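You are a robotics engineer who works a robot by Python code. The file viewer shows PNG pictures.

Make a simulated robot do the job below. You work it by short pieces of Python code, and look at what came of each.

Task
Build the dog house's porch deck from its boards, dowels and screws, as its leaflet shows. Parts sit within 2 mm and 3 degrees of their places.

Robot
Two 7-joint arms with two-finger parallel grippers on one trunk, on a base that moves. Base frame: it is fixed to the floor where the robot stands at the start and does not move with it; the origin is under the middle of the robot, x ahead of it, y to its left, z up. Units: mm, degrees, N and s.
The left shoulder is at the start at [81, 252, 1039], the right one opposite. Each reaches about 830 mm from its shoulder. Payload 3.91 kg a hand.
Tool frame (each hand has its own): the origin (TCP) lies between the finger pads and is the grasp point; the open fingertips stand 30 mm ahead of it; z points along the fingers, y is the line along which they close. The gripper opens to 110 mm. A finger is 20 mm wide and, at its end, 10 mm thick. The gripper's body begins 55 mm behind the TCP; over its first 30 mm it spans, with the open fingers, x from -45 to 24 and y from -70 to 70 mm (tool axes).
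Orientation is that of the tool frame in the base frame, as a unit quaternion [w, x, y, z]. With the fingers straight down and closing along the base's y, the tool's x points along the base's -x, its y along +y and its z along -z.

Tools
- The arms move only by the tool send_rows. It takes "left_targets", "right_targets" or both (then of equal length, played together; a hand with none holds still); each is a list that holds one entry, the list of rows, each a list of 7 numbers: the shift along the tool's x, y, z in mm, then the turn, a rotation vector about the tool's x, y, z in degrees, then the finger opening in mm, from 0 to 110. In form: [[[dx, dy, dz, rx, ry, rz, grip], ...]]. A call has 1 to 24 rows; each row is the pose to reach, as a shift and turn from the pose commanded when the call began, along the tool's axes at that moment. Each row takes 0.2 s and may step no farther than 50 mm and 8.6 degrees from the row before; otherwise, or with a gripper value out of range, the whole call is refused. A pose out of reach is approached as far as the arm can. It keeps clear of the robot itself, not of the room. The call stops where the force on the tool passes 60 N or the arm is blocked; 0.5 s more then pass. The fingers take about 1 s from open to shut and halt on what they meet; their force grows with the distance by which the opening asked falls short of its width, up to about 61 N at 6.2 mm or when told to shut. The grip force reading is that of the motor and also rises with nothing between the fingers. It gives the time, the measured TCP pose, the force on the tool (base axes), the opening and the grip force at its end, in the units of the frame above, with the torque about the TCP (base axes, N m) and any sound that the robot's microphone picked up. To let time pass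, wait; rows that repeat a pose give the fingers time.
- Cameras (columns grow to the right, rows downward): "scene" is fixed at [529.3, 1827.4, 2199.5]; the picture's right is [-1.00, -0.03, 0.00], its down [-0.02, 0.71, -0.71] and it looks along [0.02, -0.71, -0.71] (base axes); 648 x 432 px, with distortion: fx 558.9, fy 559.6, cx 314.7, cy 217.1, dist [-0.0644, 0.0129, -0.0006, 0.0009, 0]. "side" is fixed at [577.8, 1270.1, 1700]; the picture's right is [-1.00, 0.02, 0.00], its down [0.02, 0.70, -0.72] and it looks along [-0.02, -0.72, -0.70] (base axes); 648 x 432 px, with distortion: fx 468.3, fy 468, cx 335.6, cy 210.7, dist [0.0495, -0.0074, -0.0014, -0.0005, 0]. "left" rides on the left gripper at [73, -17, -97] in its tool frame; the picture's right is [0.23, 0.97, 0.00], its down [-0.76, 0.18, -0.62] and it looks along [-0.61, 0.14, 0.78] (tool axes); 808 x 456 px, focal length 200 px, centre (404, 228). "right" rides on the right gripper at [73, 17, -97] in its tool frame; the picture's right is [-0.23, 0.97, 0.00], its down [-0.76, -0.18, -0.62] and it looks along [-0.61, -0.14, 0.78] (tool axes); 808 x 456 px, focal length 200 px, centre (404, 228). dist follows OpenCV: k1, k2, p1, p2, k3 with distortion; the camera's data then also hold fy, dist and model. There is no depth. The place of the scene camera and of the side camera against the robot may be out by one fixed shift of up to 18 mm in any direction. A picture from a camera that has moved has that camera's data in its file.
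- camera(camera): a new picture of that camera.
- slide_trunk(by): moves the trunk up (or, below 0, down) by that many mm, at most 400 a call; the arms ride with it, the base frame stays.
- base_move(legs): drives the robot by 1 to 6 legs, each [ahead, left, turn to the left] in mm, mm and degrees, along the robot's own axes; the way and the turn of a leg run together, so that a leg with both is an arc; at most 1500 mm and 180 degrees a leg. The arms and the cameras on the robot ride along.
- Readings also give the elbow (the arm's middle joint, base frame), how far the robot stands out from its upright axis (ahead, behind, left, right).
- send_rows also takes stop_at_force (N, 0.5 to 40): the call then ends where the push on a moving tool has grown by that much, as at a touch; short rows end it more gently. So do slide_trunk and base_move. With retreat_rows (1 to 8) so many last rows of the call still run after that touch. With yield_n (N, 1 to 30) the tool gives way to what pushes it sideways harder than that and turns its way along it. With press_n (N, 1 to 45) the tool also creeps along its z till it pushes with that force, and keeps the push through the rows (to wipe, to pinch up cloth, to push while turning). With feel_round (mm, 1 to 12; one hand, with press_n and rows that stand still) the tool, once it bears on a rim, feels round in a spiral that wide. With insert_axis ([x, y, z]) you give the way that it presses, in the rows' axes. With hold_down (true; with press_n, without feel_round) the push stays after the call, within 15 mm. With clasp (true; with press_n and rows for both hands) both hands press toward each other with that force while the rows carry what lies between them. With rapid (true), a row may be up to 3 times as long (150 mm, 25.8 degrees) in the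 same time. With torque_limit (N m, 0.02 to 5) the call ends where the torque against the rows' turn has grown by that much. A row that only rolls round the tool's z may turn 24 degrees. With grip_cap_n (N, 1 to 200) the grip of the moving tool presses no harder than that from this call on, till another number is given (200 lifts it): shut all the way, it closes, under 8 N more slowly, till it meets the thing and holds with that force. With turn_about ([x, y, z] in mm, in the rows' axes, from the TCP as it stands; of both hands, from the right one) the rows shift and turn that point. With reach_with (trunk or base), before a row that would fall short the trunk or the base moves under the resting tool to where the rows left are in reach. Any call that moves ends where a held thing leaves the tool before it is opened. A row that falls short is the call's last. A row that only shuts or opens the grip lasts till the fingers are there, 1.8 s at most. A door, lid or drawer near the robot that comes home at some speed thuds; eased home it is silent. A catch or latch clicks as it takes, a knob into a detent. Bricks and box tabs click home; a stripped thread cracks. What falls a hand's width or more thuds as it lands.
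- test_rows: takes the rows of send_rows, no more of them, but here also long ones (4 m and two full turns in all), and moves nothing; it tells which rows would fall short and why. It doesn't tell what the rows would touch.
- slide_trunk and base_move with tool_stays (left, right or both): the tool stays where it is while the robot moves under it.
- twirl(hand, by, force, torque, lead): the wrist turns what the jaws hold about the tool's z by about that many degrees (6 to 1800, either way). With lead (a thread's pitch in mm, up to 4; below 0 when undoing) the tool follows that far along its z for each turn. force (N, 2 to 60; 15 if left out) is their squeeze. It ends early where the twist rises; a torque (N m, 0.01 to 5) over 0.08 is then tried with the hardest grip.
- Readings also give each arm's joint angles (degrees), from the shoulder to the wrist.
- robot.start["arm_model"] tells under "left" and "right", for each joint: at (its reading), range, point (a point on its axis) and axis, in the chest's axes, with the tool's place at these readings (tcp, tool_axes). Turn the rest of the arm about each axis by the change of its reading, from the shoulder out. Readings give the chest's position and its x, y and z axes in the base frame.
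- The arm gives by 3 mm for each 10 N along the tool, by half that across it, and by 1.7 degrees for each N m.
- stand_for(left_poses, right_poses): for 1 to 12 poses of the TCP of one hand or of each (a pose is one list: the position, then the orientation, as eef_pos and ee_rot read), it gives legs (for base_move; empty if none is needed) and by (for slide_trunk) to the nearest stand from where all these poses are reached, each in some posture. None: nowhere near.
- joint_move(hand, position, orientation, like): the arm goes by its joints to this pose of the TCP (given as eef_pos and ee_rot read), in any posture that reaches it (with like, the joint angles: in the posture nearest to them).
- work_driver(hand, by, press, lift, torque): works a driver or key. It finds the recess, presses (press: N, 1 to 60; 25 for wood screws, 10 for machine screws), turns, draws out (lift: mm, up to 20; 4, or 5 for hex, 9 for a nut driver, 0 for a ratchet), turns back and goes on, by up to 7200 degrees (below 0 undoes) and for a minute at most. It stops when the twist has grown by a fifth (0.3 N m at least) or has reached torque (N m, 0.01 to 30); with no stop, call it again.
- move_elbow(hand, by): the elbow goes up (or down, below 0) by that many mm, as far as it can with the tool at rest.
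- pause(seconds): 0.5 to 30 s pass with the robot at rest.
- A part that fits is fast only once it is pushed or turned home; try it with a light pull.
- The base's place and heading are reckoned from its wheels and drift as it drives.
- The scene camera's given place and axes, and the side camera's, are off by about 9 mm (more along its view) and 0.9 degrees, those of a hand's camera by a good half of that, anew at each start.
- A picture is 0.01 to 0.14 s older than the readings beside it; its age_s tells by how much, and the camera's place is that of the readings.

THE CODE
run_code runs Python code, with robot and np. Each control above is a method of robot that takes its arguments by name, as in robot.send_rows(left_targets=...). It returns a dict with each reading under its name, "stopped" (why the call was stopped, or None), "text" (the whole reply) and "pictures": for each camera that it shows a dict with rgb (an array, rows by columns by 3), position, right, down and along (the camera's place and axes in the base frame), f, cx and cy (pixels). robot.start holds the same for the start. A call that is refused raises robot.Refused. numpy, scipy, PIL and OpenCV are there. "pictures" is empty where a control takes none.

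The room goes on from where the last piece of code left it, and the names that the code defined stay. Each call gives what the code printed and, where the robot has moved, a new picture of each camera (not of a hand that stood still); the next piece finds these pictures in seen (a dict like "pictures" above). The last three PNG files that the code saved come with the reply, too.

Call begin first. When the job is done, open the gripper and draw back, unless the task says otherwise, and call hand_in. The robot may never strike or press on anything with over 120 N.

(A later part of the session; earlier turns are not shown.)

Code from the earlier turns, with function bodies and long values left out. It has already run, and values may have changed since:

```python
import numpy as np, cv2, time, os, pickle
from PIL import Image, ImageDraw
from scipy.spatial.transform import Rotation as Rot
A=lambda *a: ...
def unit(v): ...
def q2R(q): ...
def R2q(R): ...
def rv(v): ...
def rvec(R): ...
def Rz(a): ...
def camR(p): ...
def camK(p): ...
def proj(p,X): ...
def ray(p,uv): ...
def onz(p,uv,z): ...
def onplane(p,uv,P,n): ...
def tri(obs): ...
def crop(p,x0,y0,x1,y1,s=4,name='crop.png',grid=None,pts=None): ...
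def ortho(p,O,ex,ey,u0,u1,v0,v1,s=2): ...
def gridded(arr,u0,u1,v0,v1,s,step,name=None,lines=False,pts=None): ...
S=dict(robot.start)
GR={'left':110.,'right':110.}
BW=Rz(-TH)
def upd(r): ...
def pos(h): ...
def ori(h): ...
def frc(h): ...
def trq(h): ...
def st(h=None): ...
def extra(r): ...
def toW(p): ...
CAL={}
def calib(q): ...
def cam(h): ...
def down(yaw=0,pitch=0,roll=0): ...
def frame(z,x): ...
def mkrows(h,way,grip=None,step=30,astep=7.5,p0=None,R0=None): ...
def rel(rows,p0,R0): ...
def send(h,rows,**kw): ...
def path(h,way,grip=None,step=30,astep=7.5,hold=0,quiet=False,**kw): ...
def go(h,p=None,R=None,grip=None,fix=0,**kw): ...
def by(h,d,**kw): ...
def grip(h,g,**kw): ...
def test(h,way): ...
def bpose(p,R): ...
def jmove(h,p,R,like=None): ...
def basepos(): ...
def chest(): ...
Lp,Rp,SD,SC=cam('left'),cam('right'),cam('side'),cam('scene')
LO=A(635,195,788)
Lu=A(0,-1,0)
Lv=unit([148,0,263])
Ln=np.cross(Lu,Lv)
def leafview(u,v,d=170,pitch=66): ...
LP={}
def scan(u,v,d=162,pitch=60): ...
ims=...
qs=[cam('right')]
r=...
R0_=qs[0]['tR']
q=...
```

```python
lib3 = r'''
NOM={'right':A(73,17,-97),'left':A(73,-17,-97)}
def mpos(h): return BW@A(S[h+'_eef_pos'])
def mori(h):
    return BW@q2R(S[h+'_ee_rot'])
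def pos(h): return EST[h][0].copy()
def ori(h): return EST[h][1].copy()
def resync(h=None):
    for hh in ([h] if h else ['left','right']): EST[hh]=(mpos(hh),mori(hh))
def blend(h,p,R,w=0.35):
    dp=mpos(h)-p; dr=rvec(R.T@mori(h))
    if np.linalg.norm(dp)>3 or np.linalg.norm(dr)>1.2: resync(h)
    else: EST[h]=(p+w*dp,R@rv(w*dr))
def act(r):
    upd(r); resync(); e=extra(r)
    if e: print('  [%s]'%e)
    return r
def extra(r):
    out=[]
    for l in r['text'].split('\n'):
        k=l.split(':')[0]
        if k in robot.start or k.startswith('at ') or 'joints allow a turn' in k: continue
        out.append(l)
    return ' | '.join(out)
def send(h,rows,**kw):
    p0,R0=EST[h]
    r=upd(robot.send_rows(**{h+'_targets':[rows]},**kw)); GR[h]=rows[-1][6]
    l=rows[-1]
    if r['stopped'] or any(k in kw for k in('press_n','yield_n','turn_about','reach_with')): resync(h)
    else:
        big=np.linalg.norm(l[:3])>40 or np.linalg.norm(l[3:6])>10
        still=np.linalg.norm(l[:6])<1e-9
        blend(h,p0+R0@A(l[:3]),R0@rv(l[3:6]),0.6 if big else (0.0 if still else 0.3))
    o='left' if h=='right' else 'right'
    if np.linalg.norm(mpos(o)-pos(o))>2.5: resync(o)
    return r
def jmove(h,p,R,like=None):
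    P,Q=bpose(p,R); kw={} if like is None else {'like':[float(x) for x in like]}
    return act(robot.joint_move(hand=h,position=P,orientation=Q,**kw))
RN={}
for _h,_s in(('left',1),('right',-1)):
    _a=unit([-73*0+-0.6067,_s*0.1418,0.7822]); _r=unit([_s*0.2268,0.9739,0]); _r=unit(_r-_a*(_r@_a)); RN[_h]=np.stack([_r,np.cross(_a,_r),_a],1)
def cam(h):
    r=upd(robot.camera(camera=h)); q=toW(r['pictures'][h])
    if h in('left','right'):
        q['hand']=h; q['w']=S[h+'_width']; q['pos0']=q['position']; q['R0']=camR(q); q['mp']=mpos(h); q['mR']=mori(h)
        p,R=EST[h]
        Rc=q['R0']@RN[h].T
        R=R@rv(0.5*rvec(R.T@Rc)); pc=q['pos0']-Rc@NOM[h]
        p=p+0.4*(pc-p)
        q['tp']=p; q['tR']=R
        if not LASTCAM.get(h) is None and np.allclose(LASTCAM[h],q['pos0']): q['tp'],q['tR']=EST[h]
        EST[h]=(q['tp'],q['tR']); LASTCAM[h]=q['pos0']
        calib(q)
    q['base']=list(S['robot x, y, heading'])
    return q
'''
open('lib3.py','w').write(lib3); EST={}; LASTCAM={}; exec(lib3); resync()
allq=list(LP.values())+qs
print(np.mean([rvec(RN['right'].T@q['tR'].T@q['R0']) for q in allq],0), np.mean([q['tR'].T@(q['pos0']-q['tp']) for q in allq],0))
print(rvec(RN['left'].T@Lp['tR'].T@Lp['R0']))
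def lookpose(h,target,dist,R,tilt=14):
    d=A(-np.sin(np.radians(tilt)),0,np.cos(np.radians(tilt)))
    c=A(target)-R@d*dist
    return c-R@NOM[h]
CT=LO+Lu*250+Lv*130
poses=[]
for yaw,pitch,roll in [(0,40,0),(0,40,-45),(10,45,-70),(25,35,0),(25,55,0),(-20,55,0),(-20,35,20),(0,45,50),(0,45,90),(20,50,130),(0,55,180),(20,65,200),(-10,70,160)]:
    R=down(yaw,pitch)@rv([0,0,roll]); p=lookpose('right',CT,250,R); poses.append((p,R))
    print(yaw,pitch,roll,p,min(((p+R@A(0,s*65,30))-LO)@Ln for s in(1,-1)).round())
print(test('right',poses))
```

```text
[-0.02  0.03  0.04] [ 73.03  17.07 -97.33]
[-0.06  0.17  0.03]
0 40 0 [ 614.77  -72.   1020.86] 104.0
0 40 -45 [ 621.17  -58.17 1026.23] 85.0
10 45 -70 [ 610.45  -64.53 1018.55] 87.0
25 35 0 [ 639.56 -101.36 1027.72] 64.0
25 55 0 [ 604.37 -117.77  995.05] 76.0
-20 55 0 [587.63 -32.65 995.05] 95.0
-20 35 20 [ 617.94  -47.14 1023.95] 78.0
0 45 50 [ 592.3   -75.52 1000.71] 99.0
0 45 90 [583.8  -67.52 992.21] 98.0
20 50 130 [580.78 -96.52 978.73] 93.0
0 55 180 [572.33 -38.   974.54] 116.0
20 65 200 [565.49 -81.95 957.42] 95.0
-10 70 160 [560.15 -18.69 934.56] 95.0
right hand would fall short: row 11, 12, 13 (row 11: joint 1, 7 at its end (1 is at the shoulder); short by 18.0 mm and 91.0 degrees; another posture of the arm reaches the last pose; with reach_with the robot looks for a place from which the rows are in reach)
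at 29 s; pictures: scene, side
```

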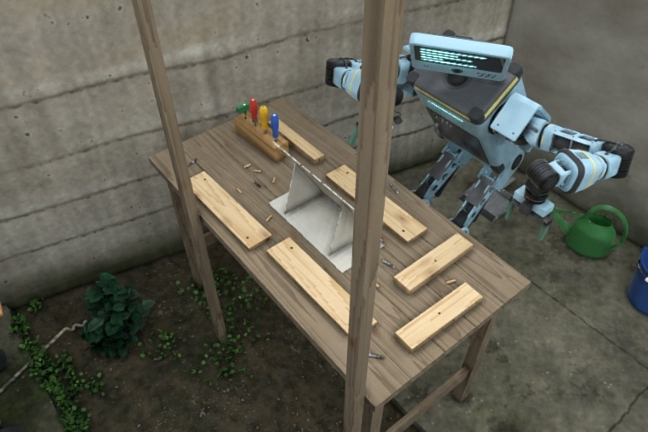

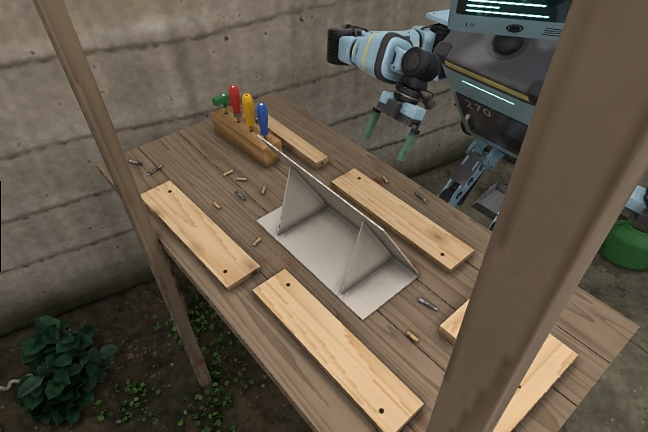

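```python
CR=[]
for p,R in poses[:10]:
    r=go('right',p,R,hold=2)
    if r['stopped']: break
    CR.append(cam('right')); print(np.round(S['right_joint angles']), (BW@A(S['right_elbow'])).round())
r=go('right',[500,-330,1050],down(0,10)); st()
```

```text
[left_mean force: [0.04, 0.06, 0.35] | right_mean force: [0.25, 0.14, -0.2]]
[ 133.   23.  -81.   98. -118.   90. -107.] [ 393. -356. 1101.]
  [left_mean force: [0.05, -0.25, 0.04] | right_mean force: [-0.15, -0.27, 0.01]]
[ 138.   21.  -87.   95. -114.   86. -152.] [ 390. -344. 1123.]
  [left_mean force: [-0.14, -0.5, 0.17] | right_mean force: [-0.28, 0.48, -0.49]]
[ 158.   24. -114.  104. -106.   58. -172.] [ 346. -362. 1209.]
  [left_mean force: [-0.43, 0.13, 0.07] | right_mean force: [0.33, 0.02, 0.29]]
[ 150.   30. -103.   90.  -88.   62. -142.] [ 355. -392. 1170.]
  [left_mean force: [-0.04, 0.33, 0.22] | right_mean force: [0.21, -0.22, 0.2]]
[ 147.   43. -107.  115. -123.   48. -114.] [ 326. -458. 1139.]
  [left_mean force: [0.15, -0.32, 0.07] | right_mean force: [0.18, 0.41, 0.23]]
[ 147.   10. -104.  101. -122.   95.  -70.] [ 391. -280. 1161.]
  [left_mean force: [-0.17, 0.02, -0.21] | right_mean force: [0.33, 0.03, -0.15]]
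  off by [-1.5  1.3 -3.3] 0.3
[ 143.   12.  -93.   84. -106.   94.  -70.] [ 395. -289. 1147.]
  [left_mean force: [-0.07, -0.01, 0.12] | right_mean force: [-0.34, -0.29, 0.36]]
  off by [ 1.7 -2.8  2.8] 0.2
[ 139.   27.  -92.  107. -120.   84.  -48.] [ 380. -375. 1120.]
  [left_mean force: [0.18, 0.03, -0.13] | right_mean force: [-0.32, 0.16, -0.11]]
[ 134.   26.  -86.  109. -123.   89.   -7.] [ 386. -369. 1095.]
  [left_mean force: [-0.5, -0.26, 0.34] | right_mean force: [0.24, -0.22, 0.33]]
[ 122.   39.  -77.  118. -128.   75.   11.] [ 360. -437. 1040.]
L p [353.3 507.5 964.3] z [-0.002  0.001 -1.   ] y [-0.003  1.     0.001] w 109.8 gf 0.2 F [-0.4  0.2  0.1] T [-0.01 -0.02 -0.01] j [  75  103  -28  116  -75   98 -161] elb [  58.  580. 1104.]
R p [ 500.8 -330.4 1049.8] z [ 0.172  0.002 -0.985] y [-0.005  1.     0.001] w 110.0 gf 0.0 F [ 0.2 -1.   0.6] T [ 0.    0.   -0.02] j [ 139   59  -75  104  -82  108 -134] elb [ 270. -521. 1098.]
at 49 s; pictures: scene, right, side
```

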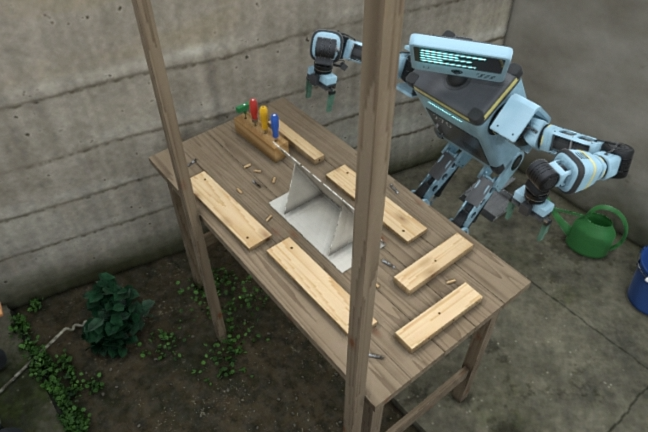

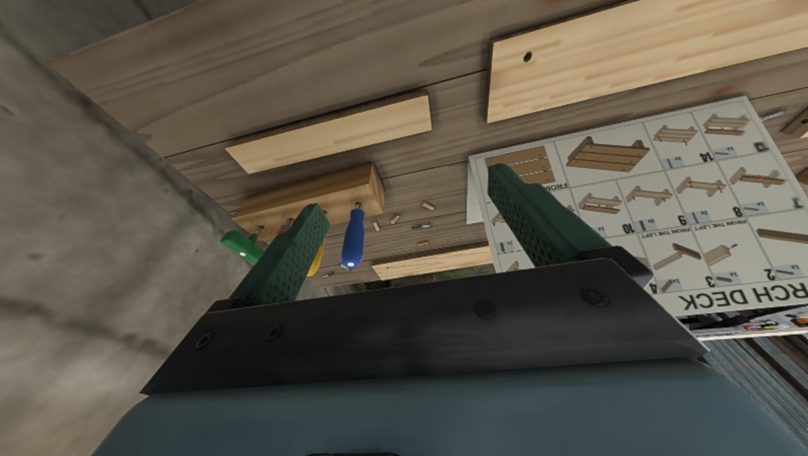

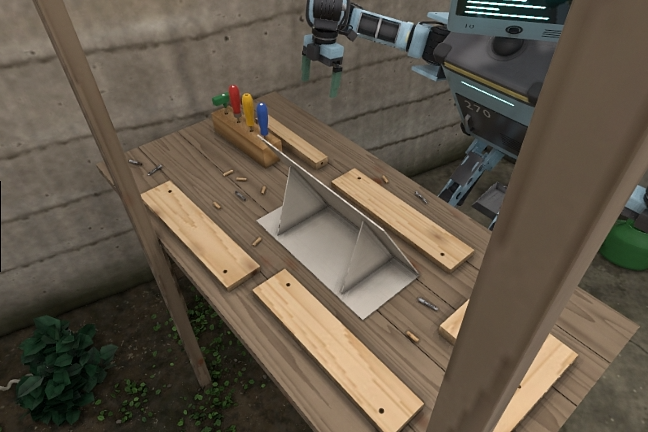

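```python
_old_extra=extra
def extra(r,mean=False):
    out=[]
    for l in r['text'].split('\n'):
        k=l.split(':')[0]
        if k in robot.start or k.startswith('at ') or 'joints allow a turn' in k or 'mean force' in k: continue
        out.append(l)
    return ' | '.join(out)
def mf(h): return BW@A(S[h+'_mean force'])
SV={}
SV['r1']=cam('right')
r=go('left',[480,380,1030],down(0,10)); st('left'); SV['l1']=cam('left')
CT=LO+Lu*170+Lv*130
poses=[]
for yaw,pitch,roll in [(0,40,0),(0,40,-40),(25,35,0),(25,55,0),(-15,55,0),(-15,35,20),(0,45,50),(0,45,90),(20,50,130),(10,55,60),(0,58,0)]:
    R=down(-yaw,pitch)@rv([0,0,-roll]); p=lookpose('left',CT,240,R); poses.append((p,R))
print(test('left',poses))
```

```text
L p [ 480.9  379.4 1031. ] z [ 0.174  0.001 -0.985] y [-0.001  1.     0.001] w 109.8 gf 0.2 F [ 0.1 -0.8  0.2] T [ 0.01  0.02 -0.02] j [ 124   65  -58  107  -87  114 -138] elb [ 242.  545. 1056.]
every row is in reach
at 51 s; pictures: scene, left, side
```

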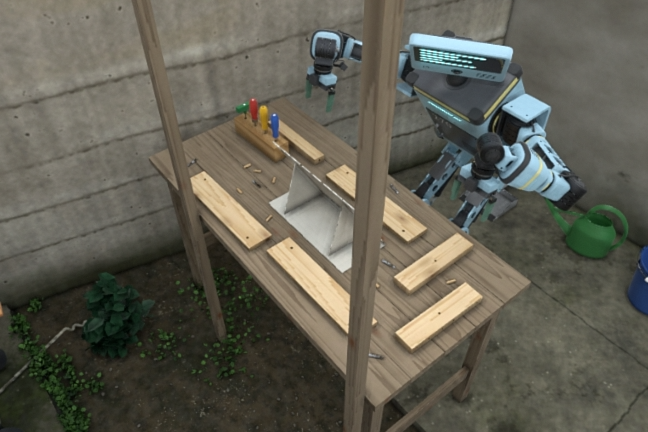

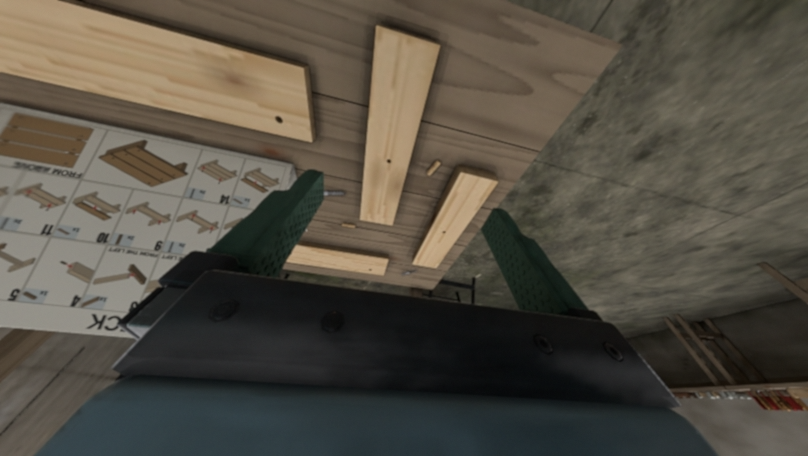

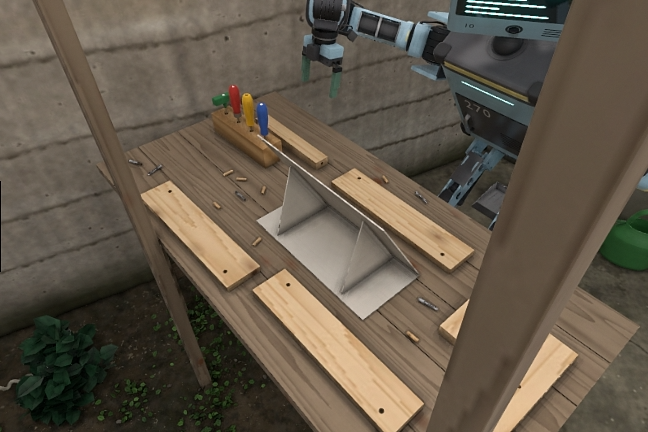

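```python
CL=[]
r=go('left',[520,150,1030],down(0,30))
for p,R in poses:
    r=go('left',p,R,hold=2)
    if r['stopped']: break
    CL.append(cam('left'))
r=go('left',[520,150,1030],down(0,30))
r=go('left',[560,400,1020],down(0,5),hold=2); st(); SV['l2']=cam('left')
def mask(h):
    m=np.ones((456,808),np.uint8)
    if h=='right':
        polys=[[(60,456),(128,388),(200,300),(225,290),(265,238),(305,197),(325,198),(337,225),(305,290),(520,258),(482,200),(480,160),(508,156),(555,182),(615,240),(662,270),(715,350),(808,440),(808,456)]]
    else:
        polys=[[(20,456),(110,365),(112,318),(180,248),(205,243),(265,186),(312,162),(331,170),(331,205),(287,272),(505,300),(475,230),(490,200),(510,205),(548,245),(595,305),(622,318),(690,405),(735,456)]]
    cv2.fillPoly(m,[np.array(p,np.int32) for p in polys],0); return m
def orthom(q,*a):
    im=ortho(q,*a); qq=dict(q); qq['rgb']=mask(q['hand'])*255
    return im,ortho(qq,*a)>250
acc=0;wt=0
for q in list(LP.values()):
    im,m=orthom(q,LO,Lu,Lv,0,420,0,300,3)
    acc=acc+im*m[...,None]; wt=wt+m
Image.fromarray((acc/np.maximum(wt,1)[...,None]).astype(np.uint8)).save('a.png')
pickle.dump(dict(LP=LP,CR=CR,CL=CL,SV=SV),open('cal.pkl','wb'))
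```

```text
off by [ 1.8  0.8 -2.3] 0.2
L p [ 558.4  400.4 1019.9] z [ 0.082  0.    -0.997] y [0. 1. 0.] w 109.8 gf 0.3 F [ 0.3 -0.3  0.4] T [ 0.01 -0.01  0.03] j [ 137   57  -82   85  -86  106 -151] elb [ 279.  515. 1102.]
R p [ 502.3 -330.8 1048.9] z [ 0.171  0.003 -0.985] y [-0.004  1.     0.003] w 110.0 gf 0.1 F [-0.3 -0.3  0.6] T [-0.04  0.02  0.02] j [ 139   59  -77  104  -82  107 -134] elb [ 266. -521. 1103.]
at 76 s; pictures: scene, left, side, a.png
```

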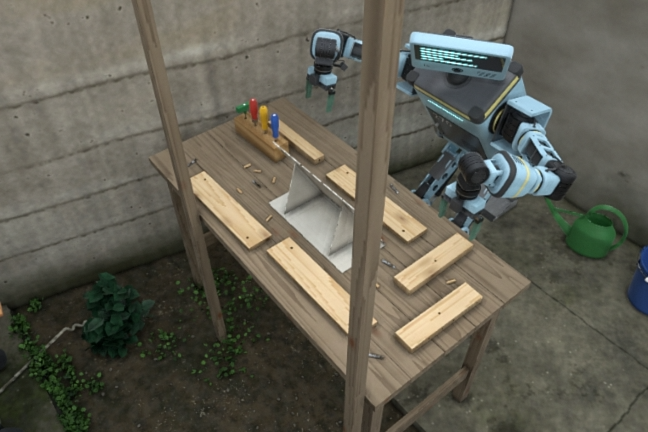

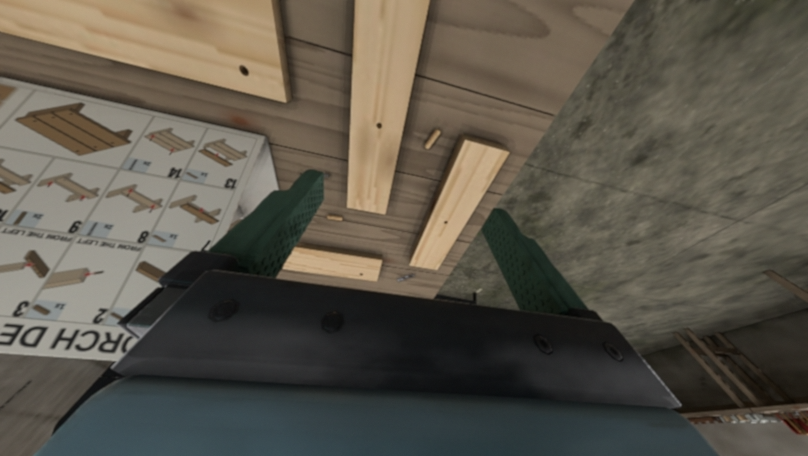

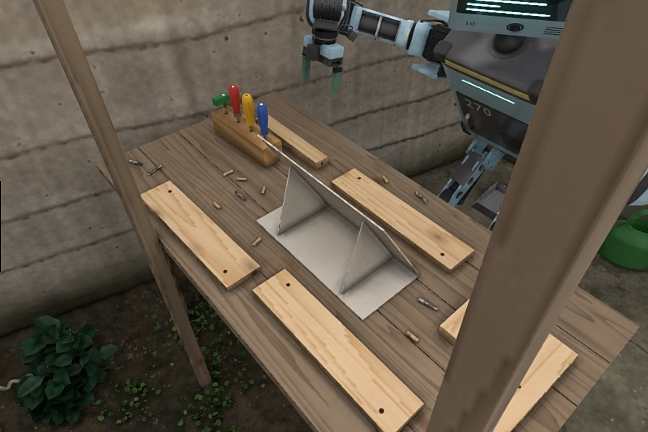

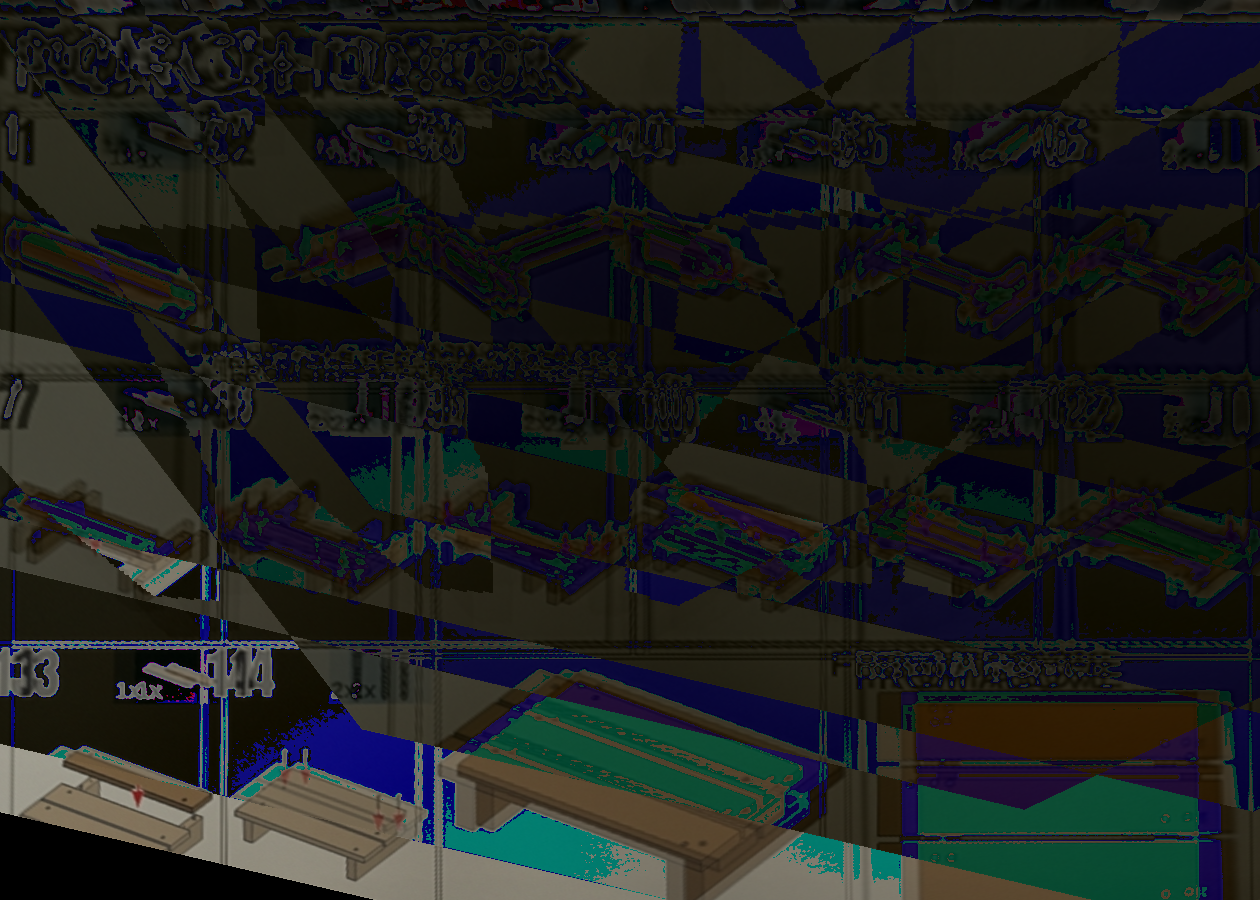

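```python
from scipy.optimize import least_squares
from scipy.sparse import lil_matrix
views=list(LP.values())+CR+CL+[SV['r1'],SV['l1'],SV['l2']]
for q in LP.values():
    if 'mp' not in q:
        q['mp'],q['mR']=q['tp'],q['tR']; Rc=q['R0']@RN['right'].T
        q['tR']=q['tR']@rv(0.5*rvec(q['tR'].T@Rc)); q['tp']=0.5*(q['tp']+q['pos0']-Rc@NOM['right'])
s=2.0
def gray(im): return cv2.cvtColor(im,cv2.COLOR_RGB2GRAY).astype(np.float32)
def prep(q,O,eu,ev):
    im,m=orthom(q,O,eu,ev,0,420,0,300,s); g=cv2.GaussianBlur(gray(im),(0,0),1.5)
    return g,cv2.erode(m.astype(np.uint8),np.ones((3,3)))>0
def subpix(res):
    _,mx,_,(x,y)=cv2.minMaxLoc(res)
    if x in(0,res.shape[1]-1) or y in(0,res.shape[0]-1): return None
    dx=0.5*(res[y,x-1]-res[y,x+1])/(res[y,x-1]-2*res[y,x]+res[y,x+1]); dy=0.5*(res[y-1,x]-res[y+1,x])/(res[y-1,x]-2*res[y,x]+res[y+1,x])
    return x+dx,y+dy,mx
def matchall(cams,O,eu,ev,ref,refm,sr,hw=20):
    pts=cv2.goodFeaturesToTrack(cv2.GaussianBlur(ref,(0,0),2),130,0.02,28,mask=cv2.erode(refm.astype(np.uint8),np.ones((2*hw+9,2*hw+9)),borderValue=0),blockSize=15)[:,0].astype(int)
    obs=[]
    for i,q in enumerate(cams):
        g,m=prep(q,O,eu,ev); g=np.pad(g,60); m=np.pad(m,60)
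        for j,(x,y) in enumerate(pts):
            T=ref[y-hw:y+hw+1,x-hw:x+hw+1]
            if T.shape!=(2*hw+1,2*hw+1): continue
            W=g[y+60-hw-sr:y+60+hw+sr+1,x+60-hw-sr:x+60+hw+sr+1]
            o=subpix(cv2.matchTemplate(W,T,cv2.TM_CCOEFF_NORMED))
            if o is None or o[2]<0.85: continue
            X,Y=x+o[0]-sr,y+o[1]-sr
            if not m[int(Y)+60-hw:int(Y)+60+hw+1,int(X)+60-hw:int(X)+60+hw+1].all(): continue
            uv=proj(q,O+eu*X/s+ev*(300-Y/s))[0]
            obs.append((i,j,uv[0],uv[1]))
    return np.stack([pts[:,0]/s,300-pts[:,1]/s],1),np.array(obs)
def BA(views,P2,obs,O,eu,ev,he0):
    nv,npt=len(views),len(P2); I=obs[:,0].astype(int); J=obs[:,1].astype(int)
    hs=np.array([0 if q['hand']=='right' else 1 for q in views]); n=np.cross(eu,ev)
    tp=np.array([q['tp'] for q in views]); tR=np.array([q['tR'] for q in views])
    def unpack(x):
        he=x[:14].reshape(2,7); pl=x[14:17]; dv=x[17:17+6*nv].reshape(nv,6); P=x[17+6*nv:].reshape(npt,2)
        Rp=rv(eu*pl[1]+ev*pl[2]); c=O+eu*210+ev*150
        O2=c+Rp@(O-c)+n*pl[0]
        R=tR@Rot.from_rotvec(np.radians(dv[:,3:])).as_matrix(); p=tp+dv[:,:3]
        Rh=np.array([RN[h]@rv(he[k,3:6]) for k,h in enumerate(['right','left'])]); th=np.array([NOM[h]+he[k,:3] for k,h in enumerate(['right','left'])])
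        return he,O2,Rp@eu,Rp@ev,dv,P,R@Rh[hs],p+np.einsum('nij,nj->ni',R,th[hs]),200.3+he[hs,6]
    def res(x):
        he,O2,u2,v2,dv,P,Rc,pc,f=unpack(x)
        X=O2+P[J,:1]*u2+P[J,1:]*v2; c=np.einsum('nji,nj->ni',Rc[I],X-pc[I])
        e=(c[:,:2]/c[:,2:]*f[I,None]+[403.5,227.5]-obs[:,2:])/0.2
        ne=np.linalg.norm(e,axis=1,keepdims=True); e=e/np.sqrt(np.maximum(1,ne/1.5))
        return np.concatenate([e.ravel(),(dv/[.5,.5,.5,.08,.08,.08]).ravel(),(he/[5,5,5,1,1,1,2]).ravel(),(P-P2).ravel()/20])
    x0=np.concatenate([he0.ravel(),np.zeros(3+6*nv),P2.ravel()])
    r=least_squares(res,x0,method='lm',max_nfev=8000)
    he,O2,u2,v2,dv,P,Rc,pc,f=unpack(r.x)
    cams=[]
    for k,q in enumerate(views):
        c=dict(q); c['position']=pc[k]; c['right'],c['down'],c['along']=Rc[k].T; c['f']=f[k]; c['cx']=403.5; c['cy']=227.5; cams.append(c)
    e=r.fun[:2*len(obs)]*0.2
    sd=np.sqrt(np.diag(np.linalg.inv(r.jac.T@r.jac)))[:14]
    print('obs',len(obs),'rms px',e.std().round(3),'pose sd',dv.std(0)); print(he); print(sd.reshape(2,7))
    return he,O2,u2,v2,cams,dv
t=time.time()
O,eu,ev=LO,Lu,Lv
ref,refm=prep(CR[0],O,eu,ev)
P2,obs=matchall(views,O,eu,ev,ref,refm,30)
print(np.bincount(obs[:,0].astype(int)))
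he,O,eu,ev,cams,dv=BA(views,P2,obs,O,eu,ev,np.zeros((2,7))); print(O,eu,ev,time.time()-t)
```

```text
[ 7 18 20 28 32 64 65 38 55 57 53 99 63 76 82 81 79 66 61 57 65 76 73 75 76 69 62 54 46 50 54 76 46 49  1]
obs 1973 rms px 0.205 pose sd [0.35 0.4  0.51 0.06 0.04 0.05]
[[-7.09  0.87  9.12 -0.19 -0.25 -0.04  0.03]
 [-5.91 -2.69 10.63  0.27 -0.01  0.16  0.01]]
[[0.19 0.18 0.38 0.03 0.04 0.04 0.09]
 [0.23 0.21 0.41 0.03 0.04 0.04 0.13]]
[634.45 195.   788.32] [-0. -1.  0.] [ 0.5  -0.    0.87] 15.390907526016235
at 76 s; pictures: none, as the robot has not moved
```

```python
acc=0.;wt=0.
for q in cams[:21]:
    im,m=orthom(q,O,eu,ev,0,420,0,300,s)
    U,V=np.meshgrid(np.arange(840)/s,300-np.arange(600)/s); X=O+U[...,None]*eu+V[...,None]*ev
    dep=(X-q['position'])@q['along']; w=cv2.GaussianBlur(cv2.erode(m.astype(np.float32),np.ones((15,15))),(0,0),4)*m*(100/np.maximum(dep,50))**4
    acc=acc+im*w[...,None]; wt=wt+w
mos=(acc/np.maximum(wt,1e-9)[...,None]).astype(np.uint8)
Image.fromarray(mos).resize((1680,1200),Image.BICUBIC).save('a.png')
ref=cv2.GaussianBlur(gray(mos),(0,0),1.5); refm=wt>0; refm[:16]=0; refm[-10:]=0; refm[:,:8]=0; refm[:,-8:]=0
P2,obs=matchall(cams,O,eu,ev,ref,refm,6)
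he,O,eu,ev,cams,dv=BA(views,P2,obs,O,eu,ev,he); print(O,eu,ev)
print(dv[:,:3].T.round(1))
for k,h in enumerate(['right','left']): CAL[h]=(NOM[h]+he[k,:3],RN[h]@rv(he[k,3:6]),200.3+he[k,6])
def calib(q):
    h=q.get('hand')
    if h in CAL:
        t,Rc,f=CAL[h]; R=q['tR']@Rc
        q['position']=q['tp']+q['tR']@t; q['right'],q['down'],q['along']=R[:,0],R[:,1],R[:,2]; q['f']=f; q['cx']=403.5; q['cy']=227.5
    return q
for q in views: calib(q)
pickle.dump(CAL,open('CAL.pkl','wb')); print(CAL)
```

```text
obs 2452 rms px 0.051 pose sd [0.34 0.36 0.5  0.05 0.04 0.04]
[[-7.26  0.8   9.3  -0.19 -0.22 -0.06 -0.09]
 [-5.93 -2.82 10.78  0.26  0.04  0.14  0.03]]
[[0.18 0.17 0.36 0.03 0.03 0.03 0.08]
 [0.22 0.2  0.39 0.03 0.03 0.04 0.1 ]]
[634.35 195.   788.37] [-0. -1.  0.] [ 0.5  -0.    0.87]
[[ 0.1 -0.3  0.1 -0.2  0.   0.1 -0.3  0.4 -0.3 -0.  -0.2 -0.9  0.4  0.3  0.3  0.1 -0.5  0.2  0.2  0.1  0.3 -0.5  0.  -0.3 -0.   0.3 -0.2  0.1  0.5 -0.2  0.5
   0.8 -0.2 -0.4  0. ]
 [-0.5  0.3  0.8  0.1  0.7 -0.2  0.2 -0.8  0.1  0.4  0.1 -0.3 -0.8  0.  -0.2  0.2  0.1  0.3 -0.2 -0.3 -0.4  0.   0.2 -0.2  0.2 -0.3  0.6 -0.  -0.2 -0.1  0.4
   0.3 -0.3 -0.   0. ]
 [-1.2 -0.1 -0.  -0.8  0.4  0.7  0.4  0.3  0.7  0.5  0.7  0.4 -0.1 -0.8  0.2  0.3 -1.   0.4 -0.7 -0.2 -0.4  0.3  0.2  0.1  0.4 -1.   0.3  0.4  0.3 -0.2  0.1
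  -0.1 -0.4  0.   0. ]]
{'right': (array([ 65.74,  17.8 , -87.7 ]), array([[-0.23, -0.76, -0.61],
       [ 0.97, -0.18, -0.15],
       [ 0.  , -0.63,  0.78]]), np.float64(200.2106669964177)), 'left': (array([ 67.07, -19.82, -86.22]), array([[ 0.23, -0.77, -0.6 ],
       [ 0.97,  0.18,  0.14],
       [-0.  , -0.62,  0.78]]), np.float64(200.33204942339958))}
at 76 s; pictures: a.png
```

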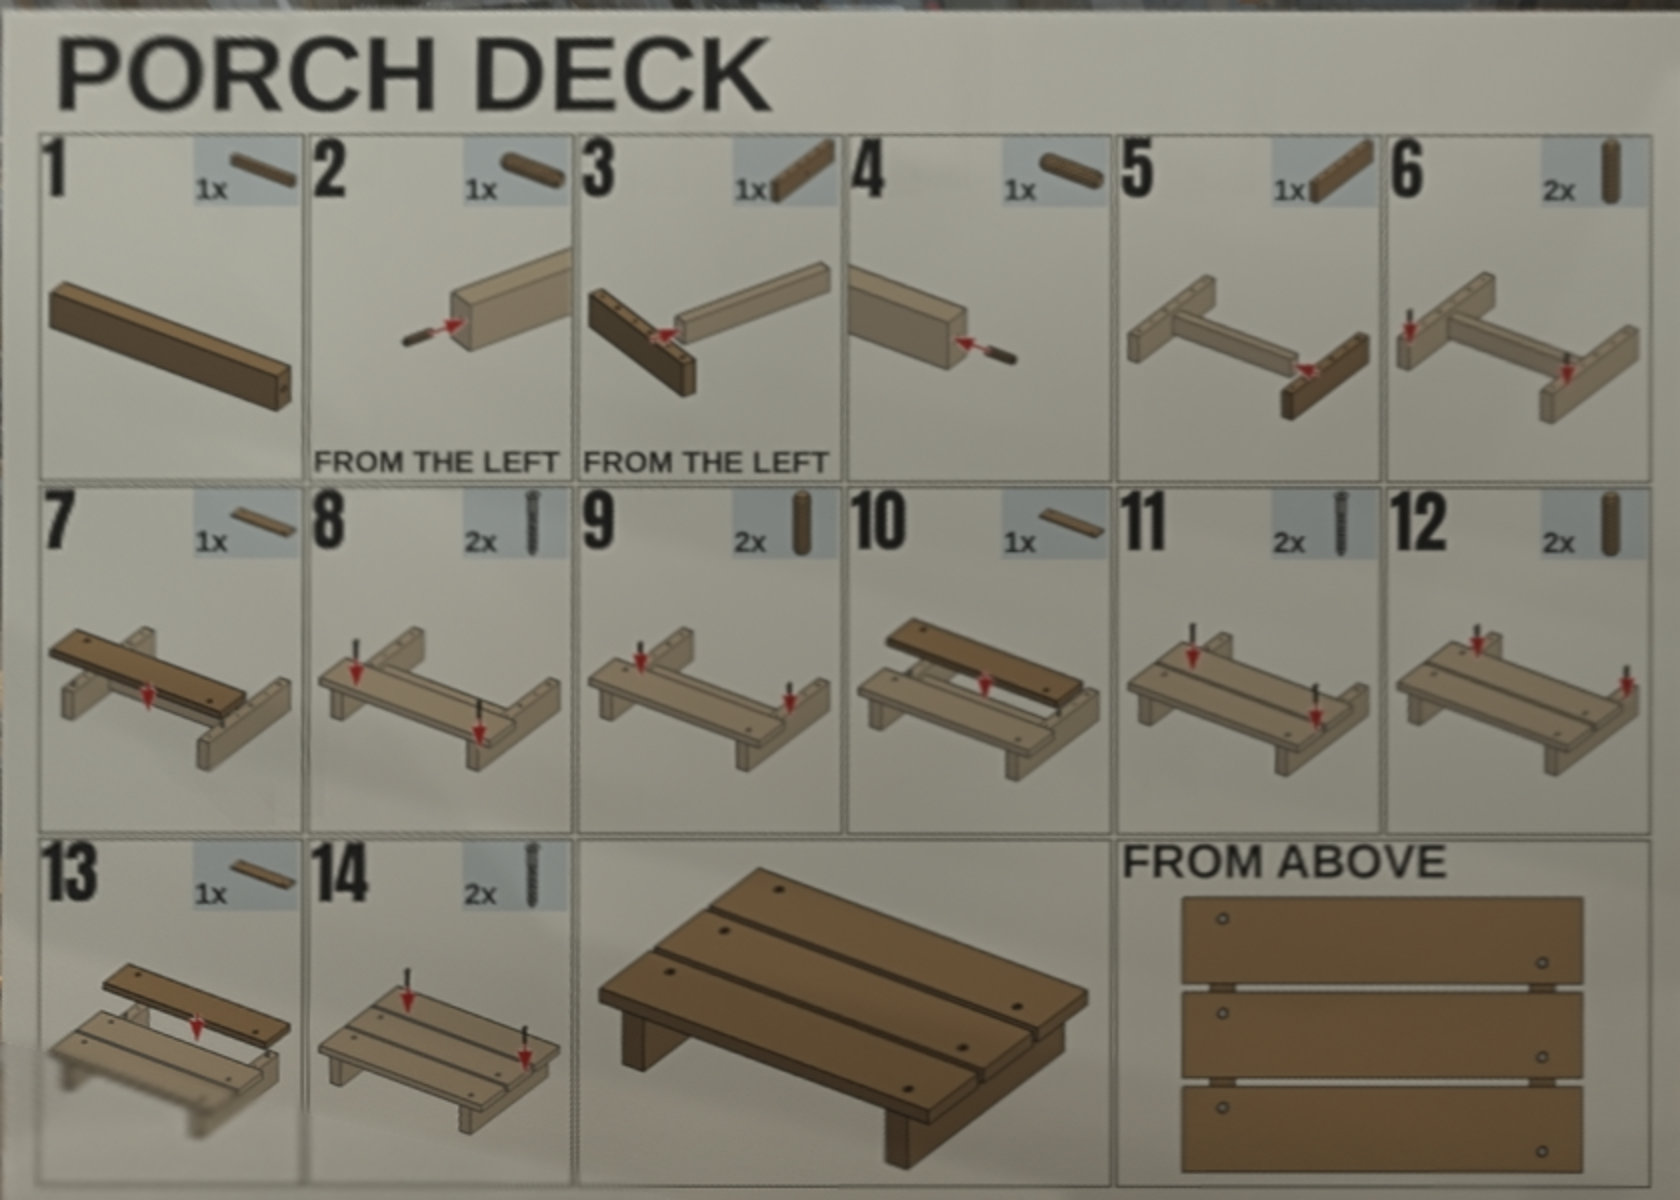

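```python
def look(h,p,R,name=None,**kw):
    r=go(h,p,R,hold=2,**kw); q=cam(h)
    if name: SV[name]=q
    return q
def top(q,z,x0,x1,y0,y1,s=3,name='a.png',step=20,lines=False,pts=None):
    "top view: up=+x, right=-y; labels: columns are y, rows are x"
    arr=ortho(q,[0,0,z],[0,-1,0],[1,0,0],-y1,-y0,x0,x1,s)
    im=Image.fromarray(arr); d=ImageDraw.Draw(im,'RGBA'); c=(0,255,255,70 if lines else 255)
    for y in np.arange(np.ceil(y0/step)*step,y1,step):
        X=(y1-y)*s; d.line([X,0,X,im.height if lines else 8],fill=c); d.text((X+2,8),'%g'%y,fill=(0,255,255))
    for x in np.arange(np.ceil(x0/step)*step,x1,step):
        Y=(x1-x)*s; d.line([0,Y,im.width if lines else 8,Y],fill=c); d.text((10,Y-5),'%g'%x,fill=(0,255,255))
    if pts is not None:
        for p in pts:
            X=(y1-p[1])*s; Y=(x1-p[0])*s; d.line([X-5,Y,X+5,Y],fill=(255,0,0)); d.line([X,Y-5,X,Y+5],fill=(255,0,0))
    if name: im.save(name)
    return im
def hcat(ims,name='a.png'):
    W=sum(i.width for i in ims)+4*(len(ims)-1); H=max(i.height for i in ims); o=Image.new('RGB',(W,H)); x=0
    for i in ims: o.paste(i,(x,0)); x+=i.width+4
    if name: o.save(name)
    return o
def vcat(ims,name='a.png'):
    H=sum(i.height for i in ims)+4*(len(ims)-1); W=max(i.width for i in ims); o=Image.new('RGB',(W,H)); y=0
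    for i in ims: o.paste(i,(0,y)); y+=i.height+4
    if name: o.save(name)
    return o
q=look('left',[520,280,930],down(0,0),'l3')
q=look('left',[520,430,930],down(0,0),'l4')
q=look('right',[500,-260,930],down(0,0),'r3')
crop(SV['l3'],0,0,808,310,2,'a.png',grid=20); crop(SV['r3'],0,0,808,310,2,'b.png',grid=20)
```

```text
off by [ 1.1 -0.7  2.8] 0.5
  off by [ 3.   1.9 -0.8] 0.4
at 81 s; pictures: scene, right, left, side, a.png, b.png
```

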